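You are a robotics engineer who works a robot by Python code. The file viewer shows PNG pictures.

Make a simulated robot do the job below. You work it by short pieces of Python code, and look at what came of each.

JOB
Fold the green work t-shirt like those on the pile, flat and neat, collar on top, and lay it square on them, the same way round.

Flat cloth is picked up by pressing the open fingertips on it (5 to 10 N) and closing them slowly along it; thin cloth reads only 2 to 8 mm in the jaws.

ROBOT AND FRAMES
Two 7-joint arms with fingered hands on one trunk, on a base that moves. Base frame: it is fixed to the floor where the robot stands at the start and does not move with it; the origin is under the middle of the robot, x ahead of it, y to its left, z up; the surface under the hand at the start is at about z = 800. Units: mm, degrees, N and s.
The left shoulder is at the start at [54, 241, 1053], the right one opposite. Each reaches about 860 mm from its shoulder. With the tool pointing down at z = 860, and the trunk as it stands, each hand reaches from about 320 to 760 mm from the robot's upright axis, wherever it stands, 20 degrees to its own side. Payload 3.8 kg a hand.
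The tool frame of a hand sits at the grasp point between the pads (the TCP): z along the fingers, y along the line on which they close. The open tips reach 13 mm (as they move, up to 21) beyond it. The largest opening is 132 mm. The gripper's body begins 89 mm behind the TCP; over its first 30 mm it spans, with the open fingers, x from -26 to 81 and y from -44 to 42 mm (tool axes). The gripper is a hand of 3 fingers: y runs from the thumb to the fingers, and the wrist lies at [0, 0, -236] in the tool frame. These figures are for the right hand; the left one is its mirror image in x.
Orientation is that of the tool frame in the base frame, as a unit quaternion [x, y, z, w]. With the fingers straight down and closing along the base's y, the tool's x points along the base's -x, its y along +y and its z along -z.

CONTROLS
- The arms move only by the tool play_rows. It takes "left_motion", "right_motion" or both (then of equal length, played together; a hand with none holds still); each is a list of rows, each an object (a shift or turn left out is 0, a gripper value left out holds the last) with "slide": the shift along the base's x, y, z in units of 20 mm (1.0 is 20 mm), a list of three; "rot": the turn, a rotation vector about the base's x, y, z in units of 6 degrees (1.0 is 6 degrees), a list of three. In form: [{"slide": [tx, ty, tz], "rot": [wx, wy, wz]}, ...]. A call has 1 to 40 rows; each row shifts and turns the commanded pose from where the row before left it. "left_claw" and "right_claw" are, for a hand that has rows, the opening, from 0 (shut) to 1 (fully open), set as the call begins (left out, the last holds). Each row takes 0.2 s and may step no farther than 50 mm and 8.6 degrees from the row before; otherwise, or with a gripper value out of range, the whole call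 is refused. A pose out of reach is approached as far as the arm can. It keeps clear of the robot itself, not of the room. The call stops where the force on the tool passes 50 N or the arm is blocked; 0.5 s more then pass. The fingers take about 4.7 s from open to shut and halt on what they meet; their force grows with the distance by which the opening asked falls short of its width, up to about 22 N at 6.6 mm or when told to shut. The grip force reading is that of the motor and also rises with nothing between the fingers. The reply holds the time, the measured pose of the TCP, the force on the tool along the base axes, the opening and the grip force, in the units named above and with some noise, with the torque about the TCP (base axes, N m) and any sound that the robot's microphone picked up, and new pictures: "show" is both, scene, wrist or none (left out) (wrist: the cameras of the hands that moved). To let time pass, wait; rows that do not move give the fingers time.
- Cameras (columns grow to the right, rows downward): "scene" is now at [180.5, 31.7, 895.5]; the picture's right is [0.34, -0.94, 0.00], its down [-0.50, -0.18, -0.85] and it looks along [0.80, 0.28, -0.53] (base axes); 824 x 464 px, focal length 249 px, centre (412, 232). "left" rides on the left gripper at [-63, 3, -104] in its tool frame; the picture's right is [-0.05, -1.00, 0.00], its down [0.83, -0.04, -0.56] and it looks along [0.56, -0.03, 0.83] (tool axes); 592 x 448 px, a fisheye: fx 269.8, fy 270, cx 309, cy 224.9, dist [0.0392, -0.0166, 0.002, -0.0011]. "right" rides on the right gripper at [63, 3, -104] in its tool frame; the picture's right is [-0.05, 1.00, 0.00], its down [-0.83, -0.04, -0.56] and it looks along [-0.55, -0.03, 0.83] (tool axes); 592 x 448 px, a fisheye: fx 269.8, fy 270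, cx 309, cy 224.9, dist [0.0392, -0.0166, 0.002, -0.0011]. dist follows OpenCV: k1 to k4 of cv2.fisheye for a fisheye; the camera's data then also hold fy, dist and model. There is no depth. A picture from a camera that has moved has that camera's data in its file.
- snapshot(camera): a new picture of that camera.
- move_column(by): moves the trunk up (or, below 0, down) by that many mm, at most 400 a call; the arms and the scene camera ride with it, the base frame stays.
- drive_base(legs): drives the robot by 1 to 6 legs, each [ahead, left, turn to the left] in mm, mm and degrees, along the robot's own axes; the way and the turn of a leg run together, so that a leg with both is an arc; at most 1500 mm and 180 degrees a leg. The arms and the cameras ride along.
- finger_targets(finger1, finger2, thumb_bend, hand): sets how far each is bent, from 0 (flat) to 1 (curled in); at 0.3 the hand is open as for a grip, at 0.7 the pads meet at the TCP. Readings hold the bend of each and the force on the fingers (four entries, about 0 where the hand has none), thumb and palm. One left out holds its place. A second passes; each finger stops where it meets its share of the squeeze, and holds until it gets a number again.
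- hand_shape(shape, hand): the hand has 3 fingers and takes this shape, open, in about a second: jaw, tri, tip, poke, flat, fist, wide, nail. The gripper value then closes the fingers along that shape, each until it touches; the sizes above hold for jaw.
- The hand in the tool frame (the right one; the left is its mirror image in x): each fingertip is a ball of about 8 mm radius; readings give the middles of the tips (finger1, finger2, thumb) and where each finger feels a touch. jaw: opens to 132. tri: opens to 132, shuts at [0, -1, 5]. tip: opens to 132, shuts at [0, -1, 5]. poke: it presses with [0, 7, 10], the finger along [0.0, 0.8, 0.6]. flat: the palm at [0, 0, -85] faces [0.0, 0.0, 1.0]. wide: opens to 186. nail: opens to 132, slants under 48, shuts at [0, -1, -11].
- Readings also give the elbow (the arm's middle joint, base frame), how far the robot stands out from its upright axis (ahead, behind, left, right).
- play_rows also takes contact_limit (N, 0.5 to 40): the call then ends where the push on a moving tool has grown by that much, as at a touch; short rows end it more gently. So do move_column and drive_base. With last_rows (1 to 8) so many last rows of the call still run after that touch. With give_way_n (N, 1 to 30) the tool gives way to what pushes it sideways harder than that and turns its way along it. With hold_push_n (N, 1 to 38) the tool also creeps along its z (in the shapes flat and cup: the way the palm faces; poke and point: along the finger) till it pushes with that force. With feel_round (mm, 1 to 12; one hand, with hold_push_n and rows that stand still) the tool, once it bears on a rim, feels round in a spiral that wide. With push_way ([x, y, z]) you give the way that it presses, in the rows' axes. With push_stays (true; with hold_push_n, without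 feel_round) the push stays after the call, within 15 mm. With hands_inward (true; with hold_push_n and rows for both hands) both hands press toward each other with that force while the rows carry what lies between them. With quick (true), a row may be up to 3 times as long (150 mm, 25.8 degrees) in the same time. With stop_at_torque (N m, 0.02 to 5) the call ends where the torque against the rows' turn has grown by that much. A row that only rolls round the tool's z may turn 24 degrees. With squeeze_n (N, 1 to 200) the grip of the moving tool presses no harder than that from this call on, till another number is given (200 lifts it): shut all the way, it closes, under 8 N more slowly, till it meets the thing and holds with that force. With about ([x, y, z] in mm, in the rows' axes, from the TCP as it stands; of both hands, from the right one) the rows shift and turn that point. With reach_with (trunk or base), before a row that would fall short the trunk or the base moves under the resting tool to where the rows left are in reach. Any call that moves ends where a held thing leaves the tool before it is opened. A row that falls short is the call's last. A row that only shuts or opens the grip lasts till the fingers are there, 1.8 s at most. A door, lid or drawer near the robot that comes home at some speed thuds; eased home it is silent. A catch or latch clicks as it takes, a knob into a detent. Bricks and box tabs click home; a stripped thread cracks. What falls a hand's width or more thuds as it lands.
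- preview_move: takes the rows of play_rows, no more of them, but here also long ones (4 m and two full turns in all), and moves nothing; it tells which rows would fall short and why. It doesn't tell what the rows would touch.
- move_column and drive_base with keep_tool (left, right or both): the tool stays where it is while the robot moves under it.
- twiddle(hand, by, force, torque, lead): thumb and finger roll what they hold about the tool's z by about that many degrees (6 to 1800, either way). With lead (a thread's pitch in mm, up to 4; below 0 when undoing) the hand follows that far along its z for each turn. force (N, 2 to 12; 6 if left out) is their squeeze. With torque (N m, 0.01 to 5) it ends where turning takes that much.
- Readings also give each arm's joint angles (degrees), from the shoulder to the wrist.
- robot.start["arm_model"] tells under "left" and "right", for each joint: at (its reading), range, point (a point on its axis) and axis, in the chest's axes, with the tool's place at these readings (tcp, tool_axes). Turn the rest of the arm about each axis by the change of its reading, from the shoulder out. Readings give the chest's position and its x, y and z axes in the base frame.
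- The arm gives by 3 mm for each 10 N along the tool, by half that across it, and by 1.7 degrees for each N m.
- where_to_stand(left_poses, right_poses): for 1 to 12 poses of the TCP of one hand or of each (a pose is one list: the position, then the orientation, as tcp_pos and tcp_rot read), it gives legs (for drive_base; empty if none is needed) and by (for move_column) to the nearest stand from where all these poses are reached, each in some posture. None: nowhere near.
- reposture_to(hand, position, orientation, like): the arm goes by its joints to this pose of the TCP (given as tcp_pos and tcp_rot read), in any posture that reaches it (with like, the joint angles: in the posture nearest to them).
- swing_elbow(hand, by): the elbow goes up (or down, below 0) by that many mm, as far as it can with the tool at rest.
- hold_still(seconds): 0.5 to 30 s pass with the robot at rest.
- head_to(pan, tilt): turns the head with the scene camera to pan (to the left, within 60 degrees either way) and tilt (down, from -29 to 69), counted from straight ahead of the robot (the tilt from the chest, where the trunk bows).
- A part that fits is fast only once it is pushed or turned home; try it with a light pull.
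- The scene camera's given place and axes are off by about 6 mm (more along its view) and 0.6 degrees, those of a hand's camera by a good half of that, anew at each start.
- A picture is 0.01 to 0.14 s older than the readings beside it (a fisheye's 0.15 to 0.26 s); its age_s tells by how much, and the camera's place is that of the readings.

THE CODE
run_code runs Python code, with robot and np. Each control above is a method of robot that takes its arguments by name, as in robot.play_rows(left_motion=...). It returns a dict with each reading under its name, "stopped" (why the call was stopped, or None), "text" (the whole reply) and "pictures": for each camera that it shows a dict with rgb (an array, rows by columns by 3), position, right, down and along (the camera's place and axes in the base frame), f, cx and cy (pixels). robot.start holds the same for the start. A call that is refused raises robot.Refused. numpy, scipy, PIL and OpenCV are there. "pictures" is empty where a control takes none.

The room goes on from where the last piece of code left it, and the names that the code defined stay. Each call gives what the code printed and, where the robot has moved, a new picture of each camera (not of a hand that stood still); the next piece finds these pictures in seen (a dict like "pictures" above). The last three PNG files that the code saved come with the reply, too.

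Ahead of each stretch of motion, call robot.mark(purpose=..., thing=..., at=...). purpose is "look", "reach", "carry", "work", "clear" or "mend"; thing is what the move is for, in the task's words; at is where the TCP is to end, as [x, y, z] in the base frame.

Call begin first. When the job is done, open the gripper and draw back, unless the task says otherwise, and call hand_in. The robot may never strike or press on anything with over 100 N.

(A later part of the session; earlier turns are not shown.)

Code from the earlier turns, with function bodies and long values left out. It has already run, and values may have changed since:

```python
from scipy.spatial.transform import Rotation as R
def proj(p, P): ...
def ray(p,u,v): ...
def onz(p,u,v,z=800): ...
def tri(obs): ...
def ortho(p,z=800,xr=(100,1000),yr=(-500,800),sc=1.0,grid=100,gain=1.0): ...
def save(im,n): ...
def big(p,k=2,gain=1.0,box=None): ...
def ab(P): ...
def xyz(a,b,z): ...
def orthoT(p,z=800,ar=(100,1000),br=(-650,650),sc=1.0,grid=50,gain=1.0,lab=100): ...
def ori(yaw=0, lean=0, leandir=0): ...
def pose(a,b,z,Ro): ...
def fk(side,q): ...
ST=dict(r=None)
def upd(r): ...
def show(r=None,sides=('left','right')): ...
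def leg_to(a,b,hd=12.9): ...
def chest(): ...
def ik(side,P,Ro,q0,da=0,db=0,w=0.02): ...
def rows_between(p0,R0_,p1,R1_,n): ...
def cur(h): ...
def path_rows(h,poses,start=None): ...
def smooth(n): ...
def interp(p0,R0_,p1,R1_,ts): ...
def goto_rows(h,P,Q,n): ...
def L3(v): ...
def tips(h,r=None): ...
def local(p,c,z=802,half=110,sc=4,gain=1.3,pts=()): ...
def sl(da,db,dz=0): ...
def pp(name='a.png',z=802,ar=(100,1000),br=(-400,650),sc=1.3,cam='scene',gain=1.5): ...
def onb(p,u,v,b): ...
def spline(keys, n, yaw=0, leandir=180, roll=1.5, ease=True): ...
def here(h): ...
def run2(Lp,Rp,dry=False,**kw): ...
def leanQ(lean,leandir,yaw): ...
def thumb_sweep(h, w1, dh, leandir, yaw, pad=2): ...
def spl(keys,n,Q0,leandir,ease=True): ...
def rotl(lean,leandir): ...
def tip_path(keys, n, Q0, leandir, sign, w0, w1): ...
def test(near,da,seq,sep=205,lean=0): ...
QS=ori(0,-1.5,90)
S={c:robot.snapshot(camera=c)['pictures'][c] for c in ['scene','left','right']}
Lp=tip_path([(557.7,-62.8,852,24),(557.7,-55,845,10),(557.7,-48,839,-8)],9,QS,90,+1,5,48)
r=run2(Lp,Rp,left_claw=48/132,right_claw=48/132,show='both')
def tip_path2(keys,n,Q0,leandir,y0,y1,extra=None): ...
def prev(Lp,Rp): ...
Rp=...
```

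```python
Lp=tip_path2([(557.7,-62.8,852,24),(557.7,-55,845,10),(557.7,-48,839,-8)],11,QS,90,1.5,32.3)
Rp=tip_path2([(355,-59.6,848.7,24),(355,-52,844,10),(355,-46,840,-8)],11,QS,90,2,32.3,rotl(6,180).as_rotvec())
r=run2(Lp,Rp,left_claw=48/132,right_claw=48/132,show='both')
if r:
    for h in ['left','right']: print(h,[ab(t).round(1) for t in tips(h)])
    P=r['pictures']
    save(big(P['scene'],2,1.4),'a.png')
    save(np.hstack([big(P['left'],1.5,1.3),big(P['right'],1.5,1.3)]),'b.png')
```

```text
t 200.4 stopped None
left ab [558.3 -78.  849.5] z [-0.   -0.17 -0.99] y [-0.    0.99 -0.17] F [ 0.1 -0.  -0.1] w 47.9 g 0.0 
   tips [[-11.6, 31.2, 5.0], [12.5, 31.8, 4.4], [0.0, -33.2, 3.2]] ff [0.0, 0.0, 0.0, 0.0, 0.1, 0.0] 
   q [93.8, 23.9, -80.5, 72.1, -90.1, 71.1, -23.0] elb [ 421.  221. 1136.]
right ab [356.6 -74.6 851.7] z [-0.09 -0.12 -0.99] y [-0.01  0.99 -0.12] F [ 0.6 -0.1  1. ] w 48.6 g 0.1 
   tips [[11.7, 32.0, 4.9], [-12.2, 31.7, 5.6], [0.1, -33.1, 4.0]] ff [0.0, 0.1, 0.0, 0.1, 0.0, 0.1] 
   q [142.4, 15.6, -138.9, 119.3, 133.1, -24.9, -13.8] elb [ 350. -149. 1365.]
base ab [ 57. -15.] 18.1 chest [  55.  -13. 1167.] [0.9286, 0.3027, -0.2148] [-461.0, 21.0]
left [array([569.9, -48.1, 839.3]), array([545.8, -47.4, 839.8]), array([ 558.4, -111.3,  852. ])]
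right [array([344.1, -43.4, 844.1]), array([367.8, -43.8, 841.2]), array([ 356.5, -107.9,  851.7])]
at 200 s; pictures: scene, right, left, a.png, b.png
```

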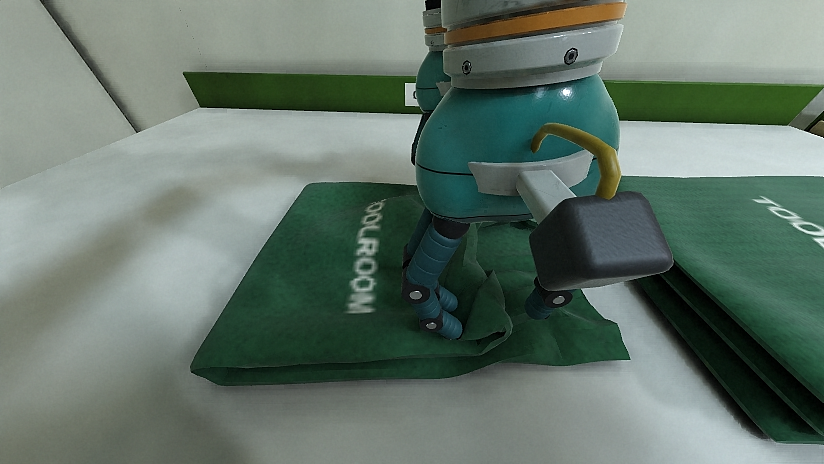

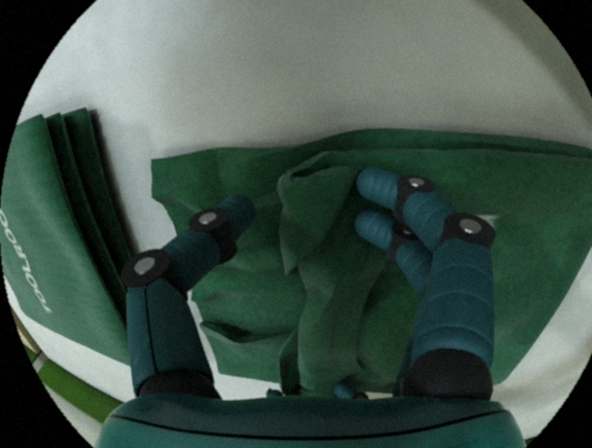

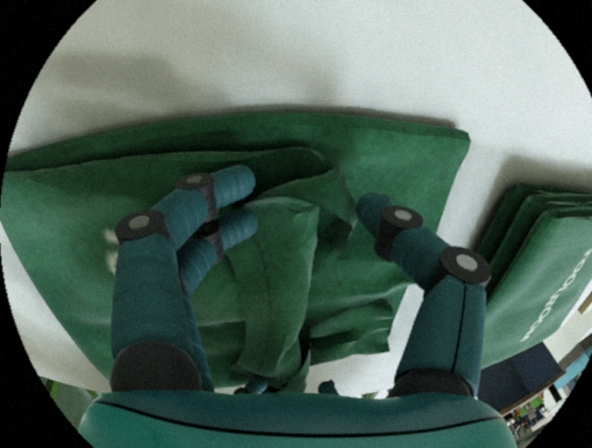

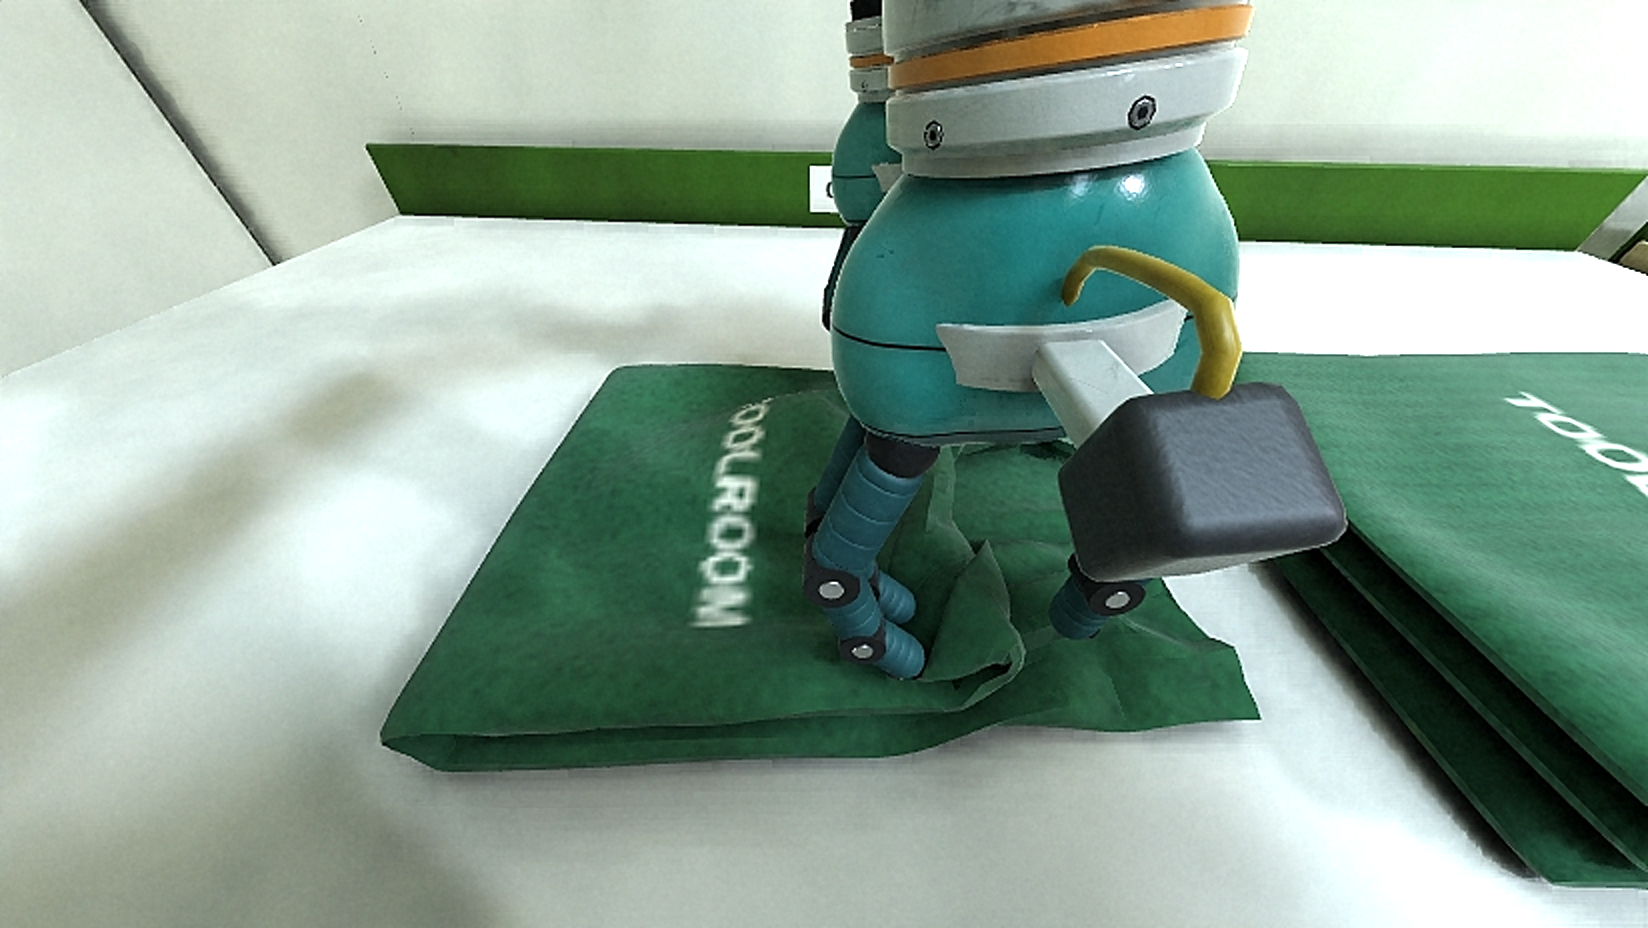

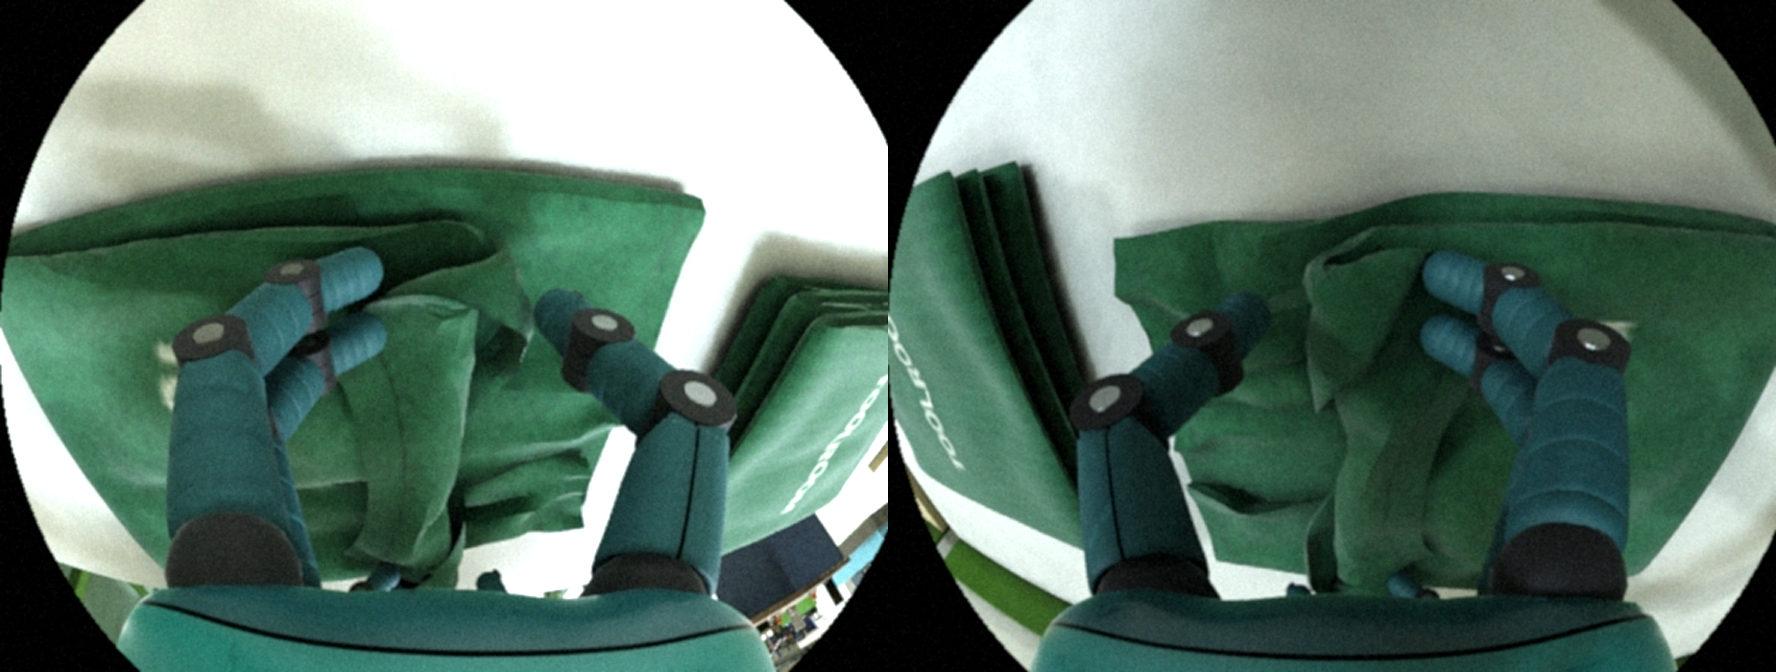

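```python
S={c:robot.snapshot(camera=c)['pictures'][c] for c in ['scene','left','right']}
save(big(S['left'],4,1.7,(130,110,450,420)),'a.png')
save(big(S['right'],4,1.7,(130,110,450,420)),'b.png')
save(np.hstack([orthoT(S[c],835,(300,620),(-200,60),3,grid=20,gain=1.7,lab=20) for c in ['left','right']]),'c.png')
```

```text
at 203 s; pictures: a.png, b.png, c.png
```

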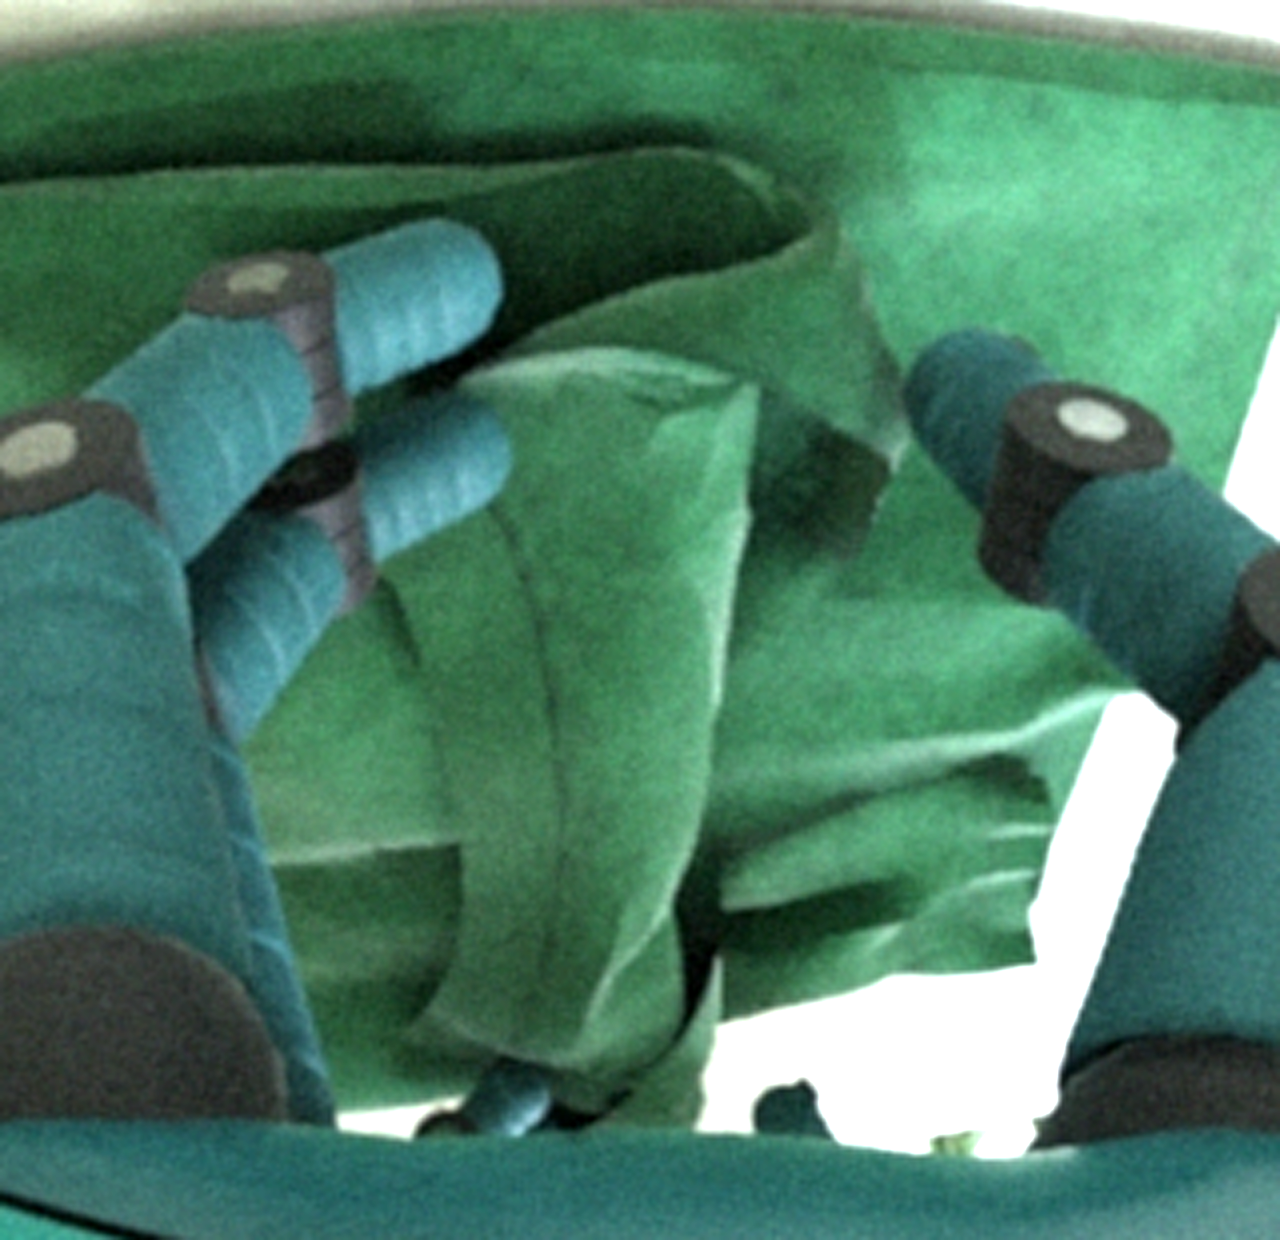

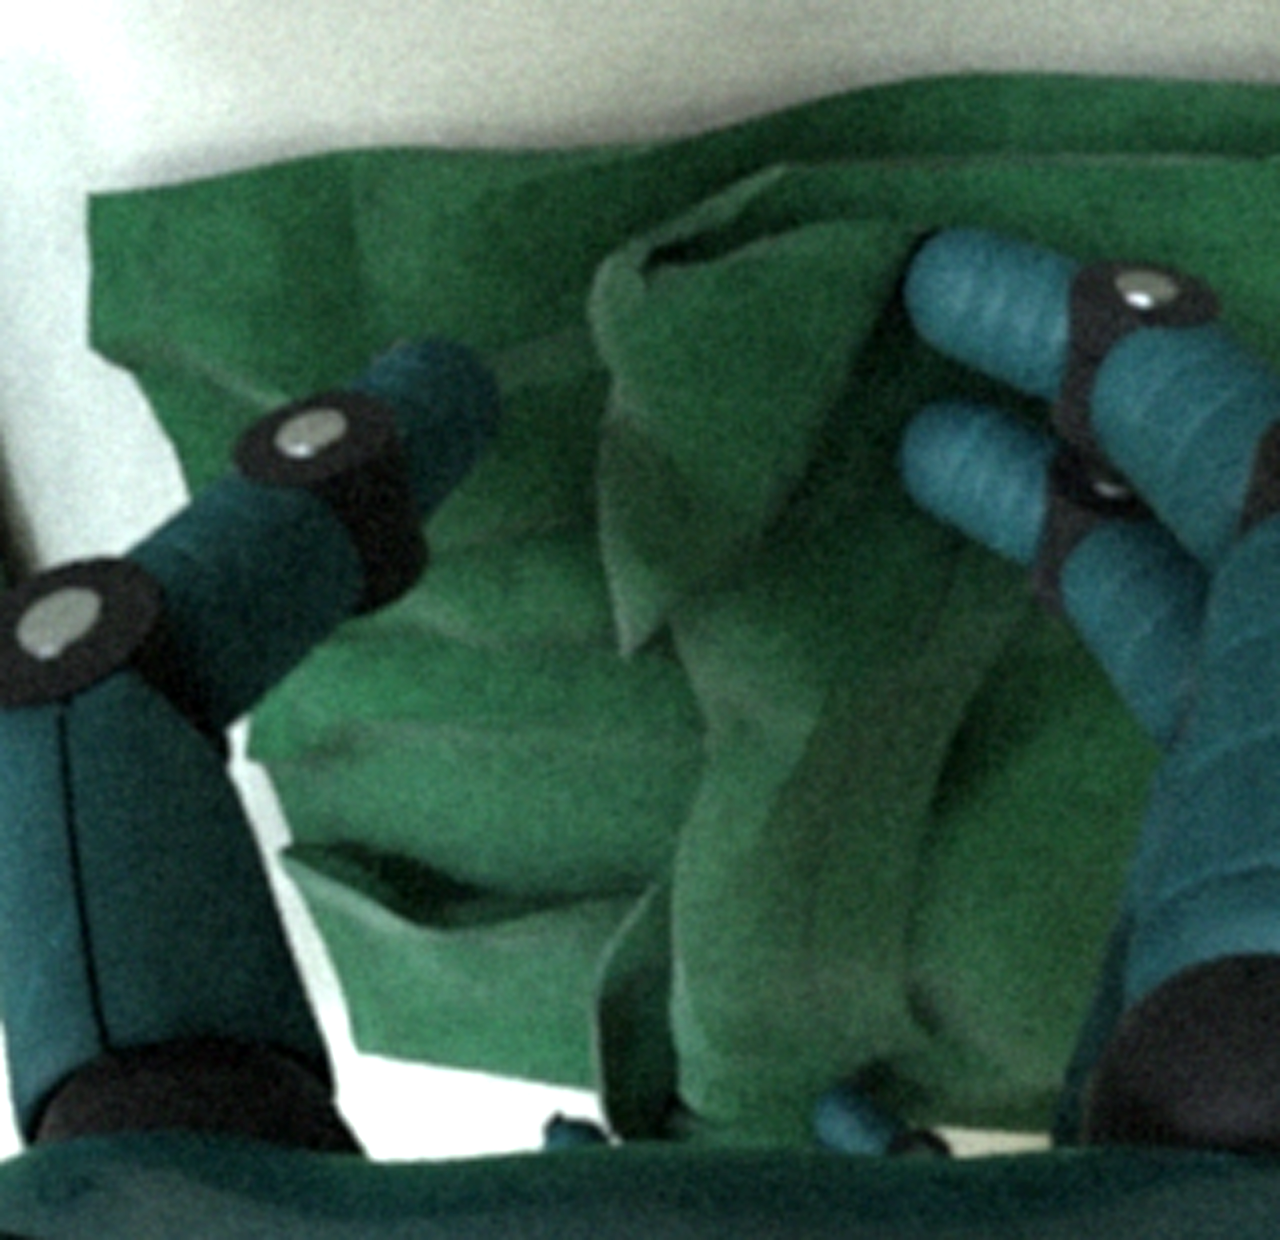

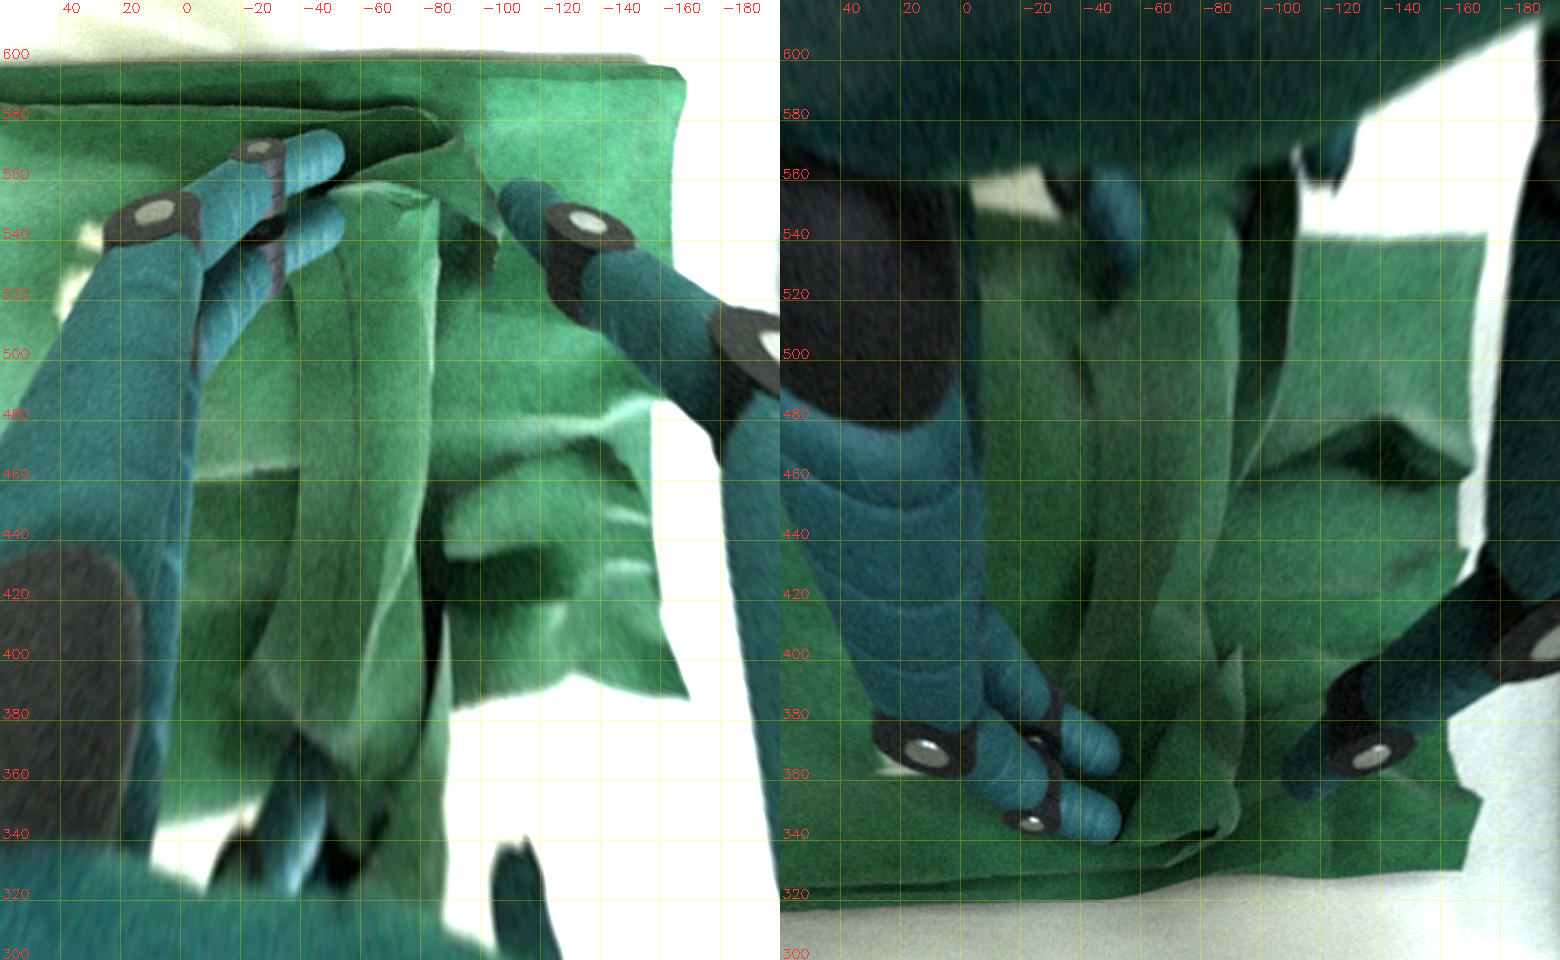

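```python
QL6=rotl(6,180)*QS
def plow(keys,n,Q0,ws,blend=None):
    out=[]
    for k,(P,Q) in enumerate(spl(keys,n,R.identity(),90,ease=False)):
        Qb=Q0
        if blend is not None:
            s=min(1,(k+1)/6); Qb=R.from_rotvec((Q0*blend.inv()).as_rotvec()*s)*blend
        Q=Q*Qb
        out.append((P-Q.apply([0,ws[k]/2+8.0,5.0]),Q))
    return out
n=16
ws=[min(90,48+5.6*(k+0.5)) for k in range(n)]
Lp=plow([(557.7,-47.8,839.5,-8),(553,-30,847,-14),(541,-2,843,-19),(537,0,833,-20),(537,-28,832,-20),(537,-62,832,-20)],n,QL6,ws,blend=QS)
Rp=plow([(356,-43.6,842.6,-6),(361,-24,847,-13),(377,5,841,-19),(384,6,829,-20),(384,-26,828,-20),(384,-62,828,-20)],n,QL6,ws)
print(prev(Lp,Rp))
ws2=[90]*10
Lp2=plow([(537,-62,832,-20),(537,-160,832,-20)],10,QL6,ws2);Rp2=plow([(384,-62,828,-20),(384,-160,828,-20)],10,QL6,ws2)
print(prev(Lp+Lp2,Rp+Rp2))
for (P,Q),w in zip(Rp+Rp2[-1:],ws+[90]): print(ab(P).round(),ab(P+Q.apply([0,-w/2-9,4])).round())
```

```text
every row is in reach
every row is in reach
[357. -70. 856.] [ 357. -105.  858.]
[359. -67. 859.] [ 359. -104.  863.]
[361. -62. 861.] [ 361. -102.  867.]
[365. -55. 863.] [364. -97. 871.]
[371. -45. 863.] [370. -90. 874.]
[376. -39. 863.] [376. -86. 876.]
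[380. -40. 861.] [379. -89. 876.]
[382. -42. 858.] [382. -94. 874.]
[384. -42. 854.] [384. -93. 870.]
[385. -42. 853.] [384. -94. 869.]
[385. -51. 852.] [ 384. -103.  868.]
[385. -64. 852.] [ 384. -115.  868.]
[385. -76. 852.] [ 384. -127.  868.]
[385. -87. 852.] [ 384. -138.  868.]
[385. -98. 852.] [ 384. -150.  868.]
[ 385. -109.  852.] [ 384. -161.  868.]
[ 385. -207.  852.] [ 384. -259.  868.]
at 203 s; pictures: scene
```

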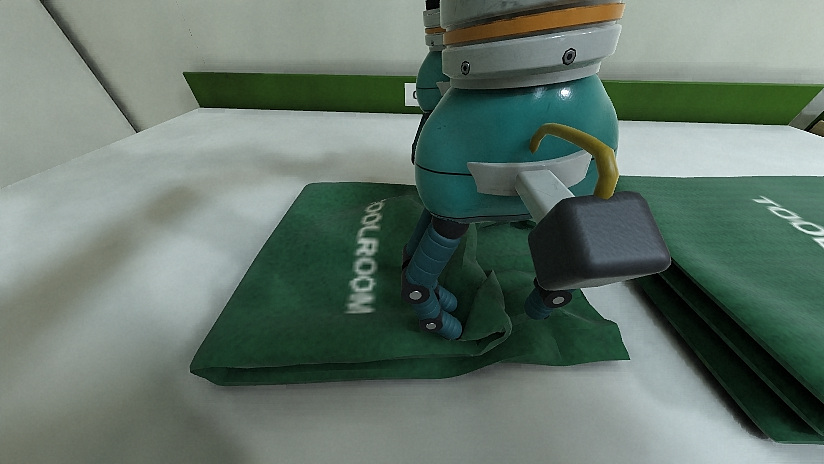

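```python
robot.mark(purpose="work",thing="green t-shirt: turn the curled collar out flat",at=L3(xyz(385,-200,852)))
def look(r,g=1.4,gh=1.5):
    for h in ['left','right']: print(h,[ab(t).round(1) for t in tips(h)])
    P=r['pictures']
    if 'scene' in P: save(big(P['scene'],2,g),'a.png')
    ims=[big(P[h],1.5,gh) for h in ['left','right'] if h in P]
    if ims: save(np.hstack(ims),'b.png')
r=run2(Lp[:10],Rp[:10],left_claw=90/132,right_claw=90/132,show='both')
if r:
    look(r); S=r['pictures']
    save(np.hstack([orthoT(S[c],828,(300,620),(-200,60),3,grid=20,gain=1.7,lab=20) for c in ['left','right']]),'c.png')
```

```text
t 205.7 stopped None
left ab [537.  -48.6 857.1] z [-0.11 -0.36 -0.93] y [ 0.    0.93 -0.36] F [0.4 0.3 0.5] w 87.8 g 0.1 
   tips [[-12.5, 53.2, 4.8], [11.7, 53.0, 4.6], [-0.1, -54.1, 4.0]] ff [0.0, 0.0, 0.0, 0.0, 0.1, 0.0] 
   q [86.7, 34.7, -74.4, 81.7, -83.4, 67.0, -30.2] elb [ 411.  292. 1117.]
right ab [384.8 -43.2 852.7] z [-0.11 -0.36 -0.93] y [-0.    0.93 -0.36] F [ 0.4 -0.3  0.8] w 90.1 g 0.1 
   tips [[11.8, 52.4, 4.7], [-12.2, 52.8, 6.2], [0.0, -53.8, 3.6]] ff [0.1, 0.0, 0.0, 0.0, 0.0, 0.0] 
   q [133.6, 10.9, -127.6, 100.2, 130.0, -54.5, -7.9] elb [ 372. -131. 1313.]
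base ab [ 57. -15.] 18.1 chest [  56.  -13. 1166.] [0.9279, 0.3026, -0.218] [-461.0, 21.0]
left [array([549. ,  -1.2, 832.1]), array([ 5.249e+02, -4.000e-01,  8.348e+02]), array([ 536.7, -100.5,  873. ])]
right [array([372.4,   4.4, 830.7]), array([396.1,   3.4, 826.7]), array([384.7, -94.7, 868.7])]
at 206 s; pictures: scene, right, left, a.png, b.png, c.png
```

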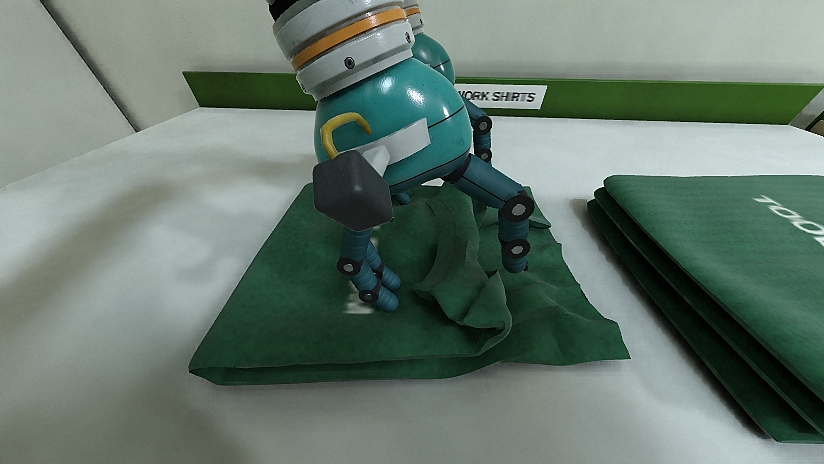

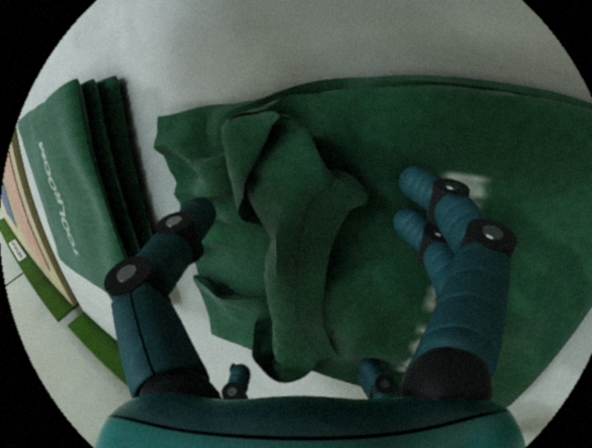

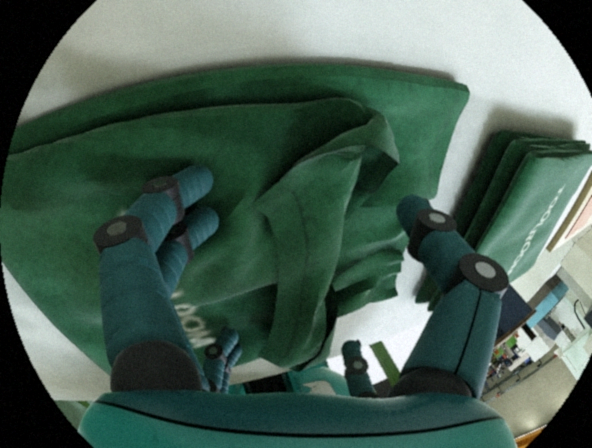

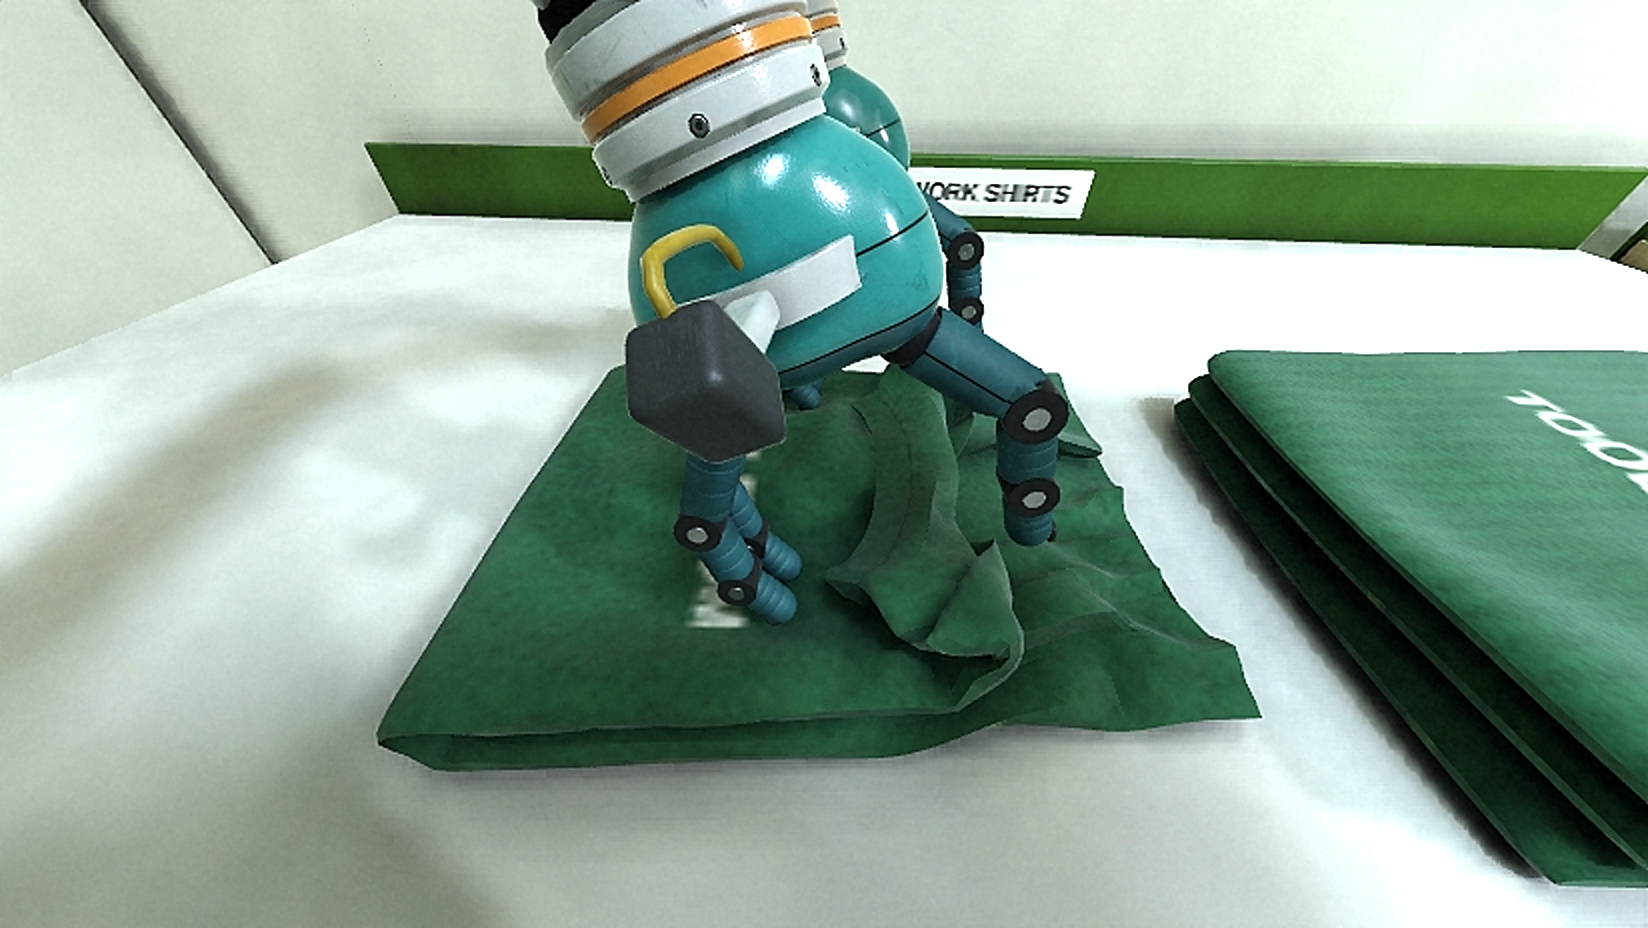

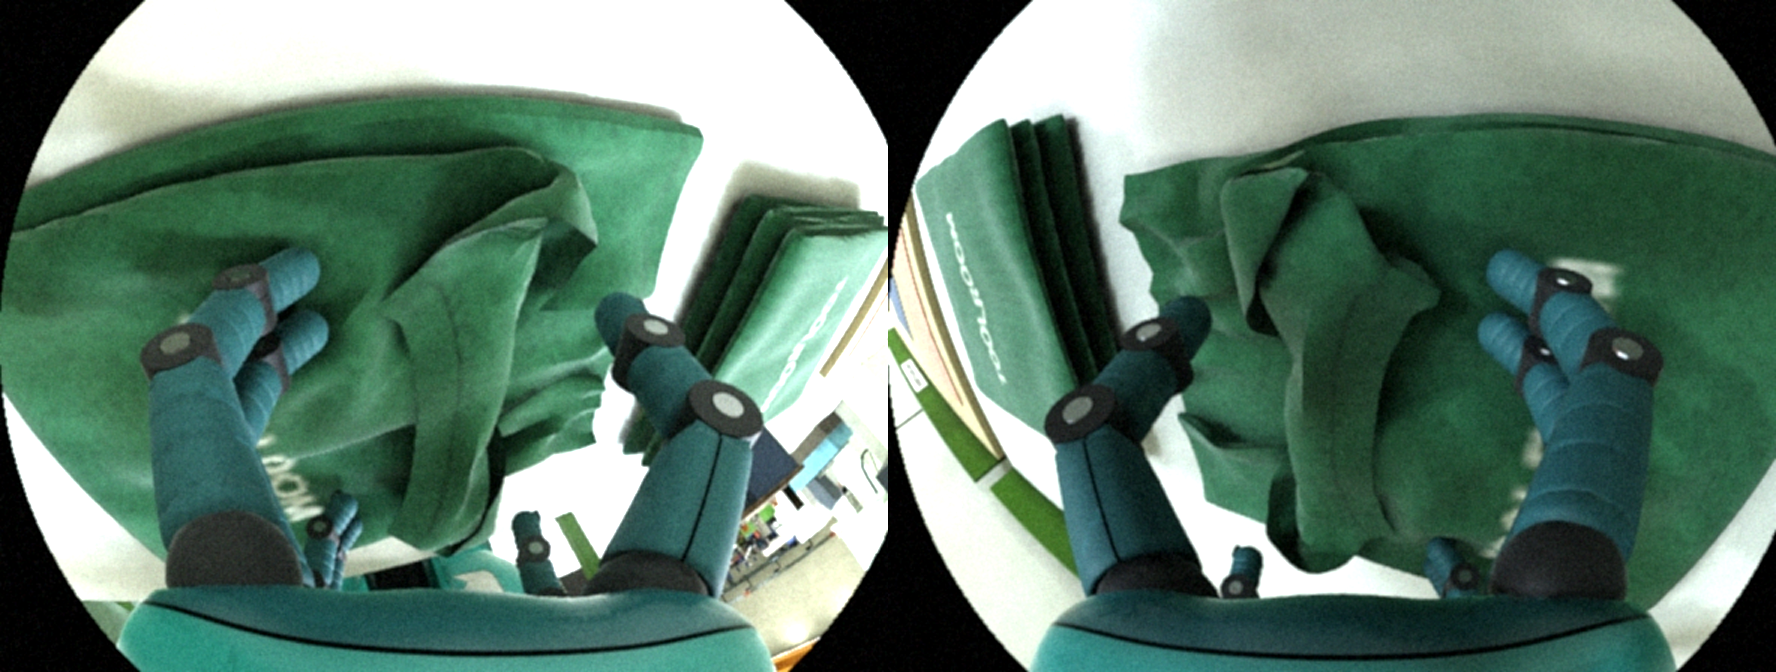

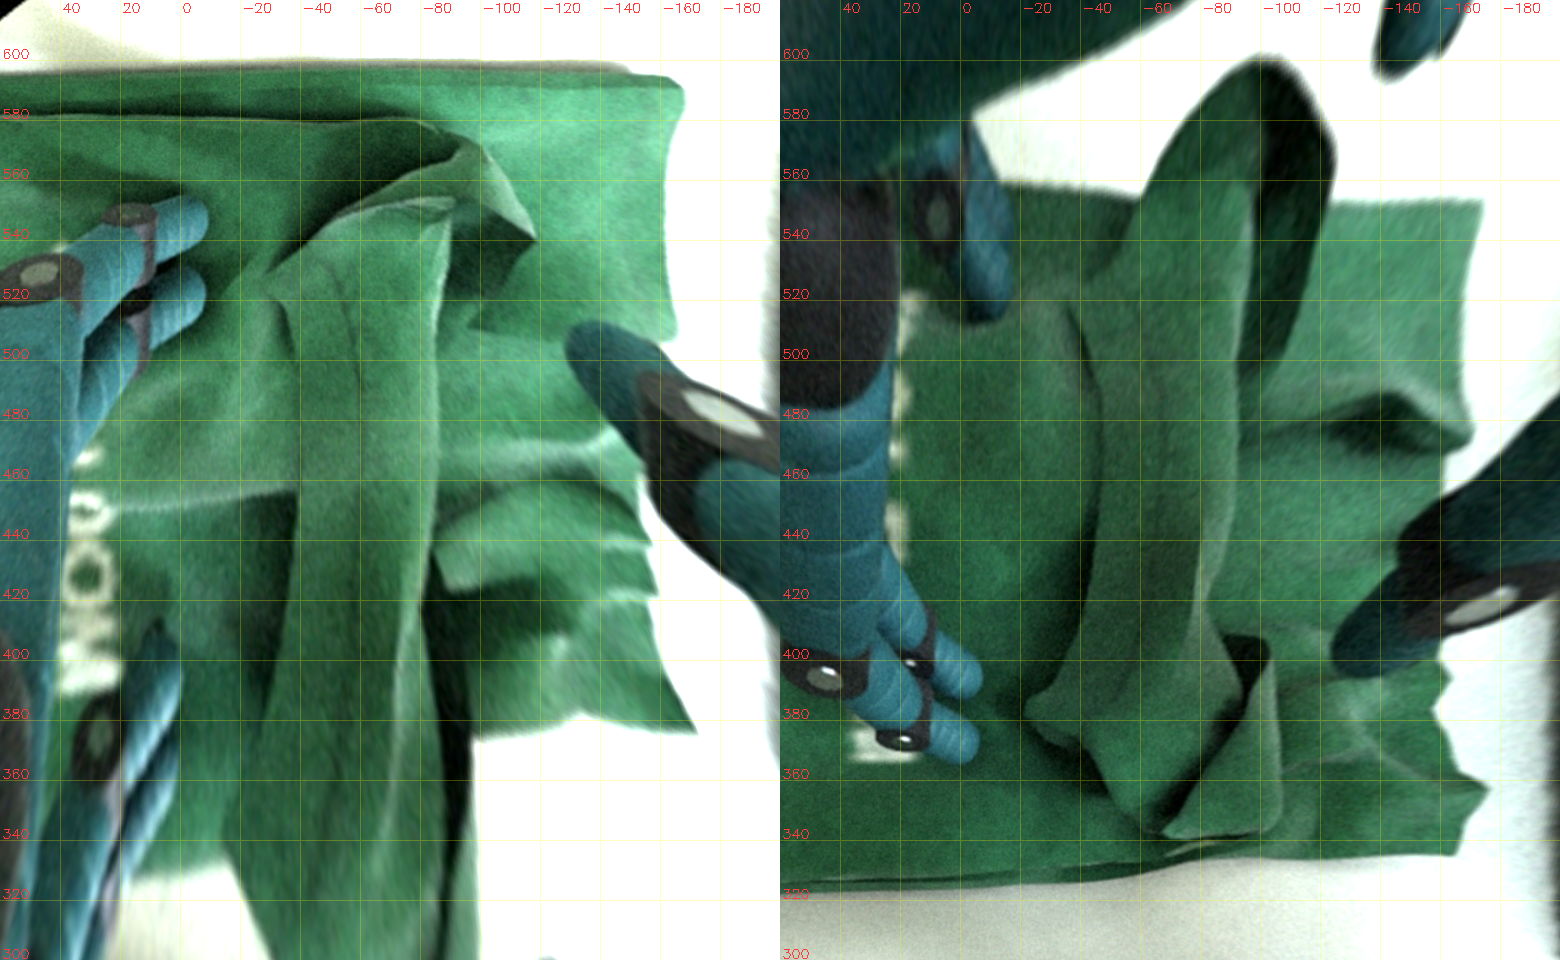

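```python
for nm,obs in [('near tip',[('scene',413,286),('right',367,198),('left',262,358)]),('far tip',[('scene',426,203),('left',257,209),('right',333,353)]),('tri tip',[('scene',497,270),('right',243,218),('left',335,326)]),('M corner',[('scene',345,313),('right',488,178),('left',215,340)])]:
    X,res=tri([(S[c],u,v) for c,u,v in obs]); print(nm,ab(X).round(1),np.round(res,1))
    X,res=tri([(S[c],u,v) for c,u,v in obs if c!='scene']); print('   hands only',ab(X).round(1),np.round(res,1))
save(big(S['left'],6,1.7,(170,270,370,400)),'a.png')
save(big(S['right'],6,1.7,(220,290,460,410)),'b.png')
```

```text
near tip [374.9 -16.8 846.9] [1.7 2.2 0.8]
   hands only [376.2 -17.1 847.8] [1.2 1.2]
far tip [520.4 -34.9 825.6] [0.3 4.5 4.8]
   hands only [520.4 -35.  825.7] [4.7 4.7]
tri tip [393.  -87.5 845.4] [3.6 3.  1.7]
   hands only [395.1 -85.2 846.7] [0.2 0.2]
M corner [367.5  35.6 816.3] [ 8.5  4.5 12.3]
   hands only [369.2  31.2 816.7] [8.2 8.2]
at 206 s; pictures: a.png, b.png
```

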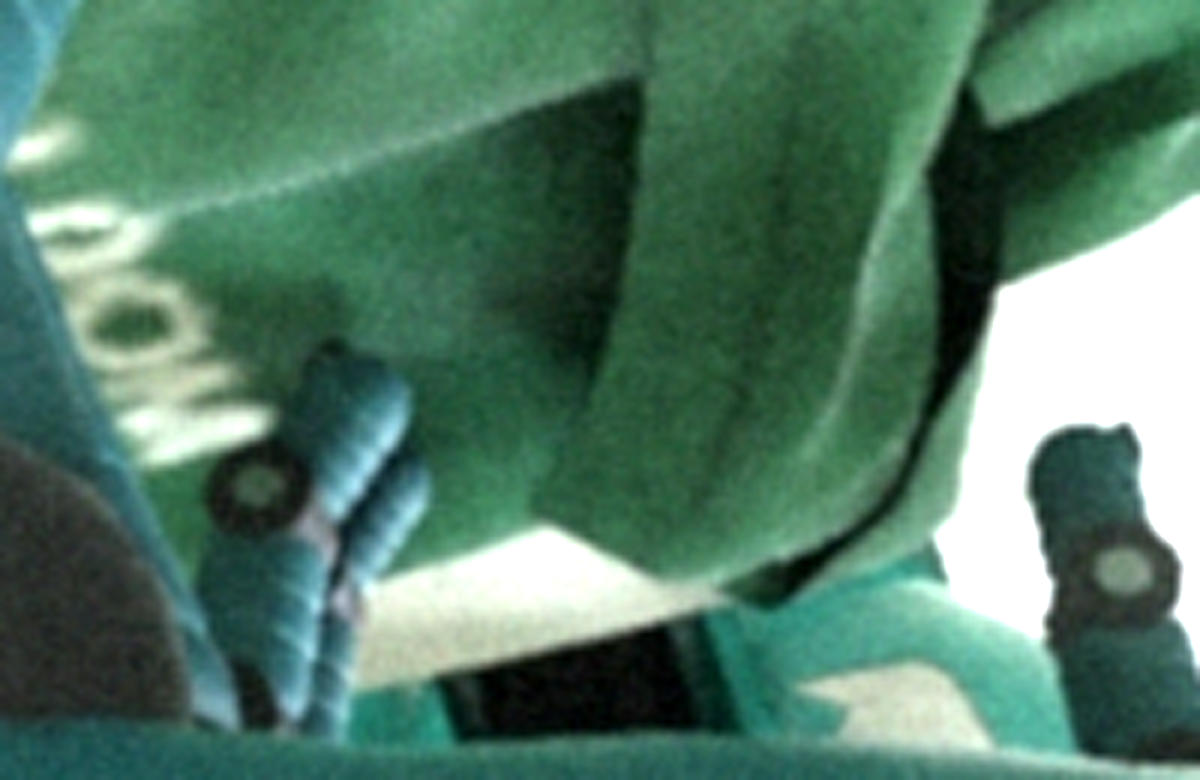

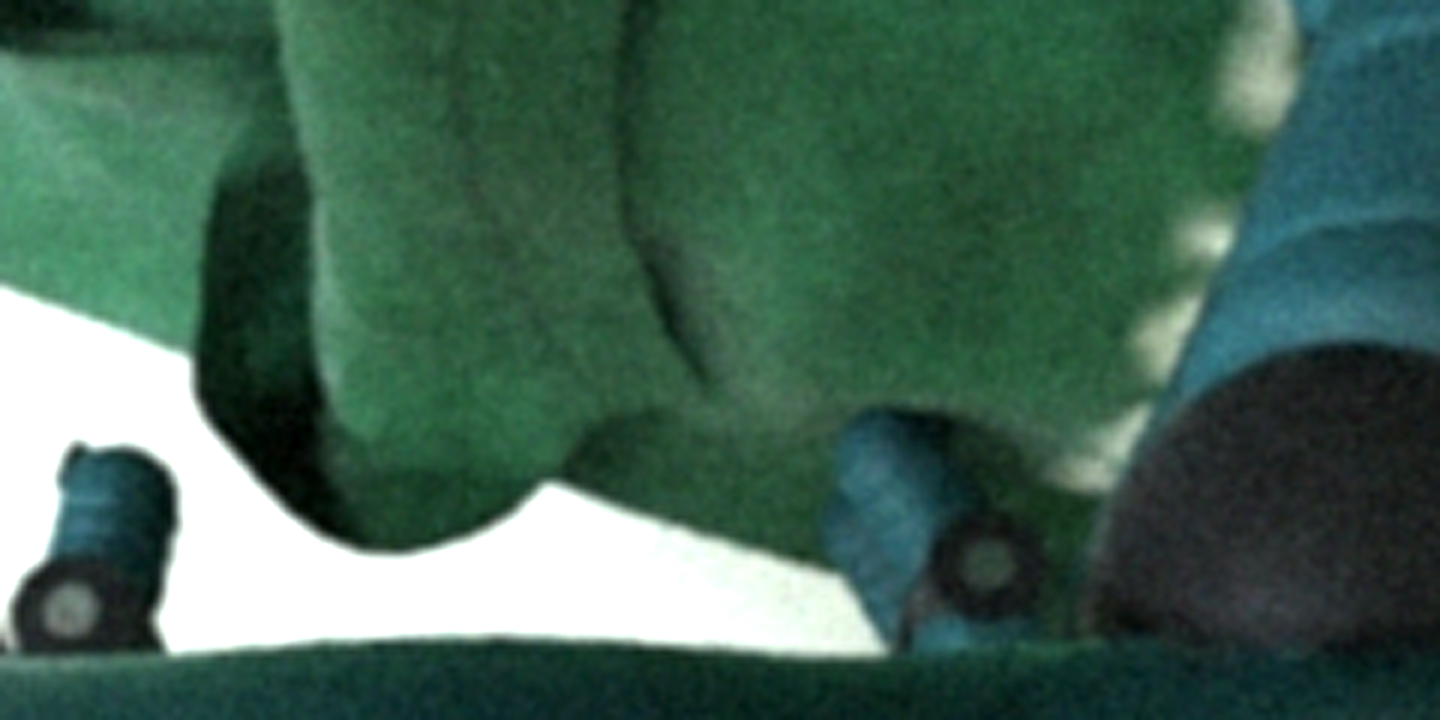

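```python
n=10; ws=[90]*n
Lp=plow([(537,-0.8,833,-20),(545,-26,830.5,-20),(546,-55,830.5,-20),(537,-88,832,-20)],n,QL6,ws)
Rp=plow([(384,4,828.7,-20),(383,-26,829,-20),(383,-56,830,-20),(384,-88,832,-20)],n,QL6,ws)
r=run2(Lp,Rp,show='both')
if r:
    look(r); S=r['pictures']
    save(np.hstack([orthoT(S[c],828,(300,620),(-220,40),3,grid=20,gain=1.7,lab=20) for c in ['left','right']]),'c.png')
```

```text
t 208.2 stopped None
left ab [ 537.3 -136.3  855.1] z [-0.11 -0.37 -0.92] y [-0.01  0.93 -0.37] F [0.4 0.1 0.2] w 87.8 g 0.0 
   tips [[-12.5, 53.2, 4.8], [11.7, 53.0, 4.6], [-0.1, -54.1, 4.0]] ff [0.0, 0.0, 0.1, 0.0, 0.1, 0.1] 
   q [90.5, 20.8, -74.9, 68.9, -84.1, 66.5, -28.1] elb [ 419.  211. 1112.]
right ab [ 384.4 -135.2  855.5] z [-0.11 -0.37 -0.92] y [-0.    0.93 -0.37] F [0.3 0.2 0.8] w 90.8 g 0.0 
   tips [[12.0, 54.4, 5.0], [-12.2, 52.8, 6.2], [0.0, -53.8, 3.6]] ff [0.1, 0.0, 0.1, 0.0, 0.0, 0.0] 
   q [132.3, 24.1, -131.8, 113.8, 117.2, -51.8, -4.0] elb [ 386. -204. 1327.]
base ab [ 57. -15.] 18.1 chest [  56.  -13. 1165.] [0.9273, 0.3024, -0.2206] [-461.0, 21.0]
left [array([548.7, -89. , 829.7]), array([524.7, -88.3, 832.5]), array([ 537.4, -188. ,  871.4])]
right [array([371.7, -86.2, 831.8]), array([395.7, -89. , 828.8]), array([ 384.1, -186.5,  872.3])]
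at 208 s; pictures: scene, right, left, a.png, b.png, c.png
```

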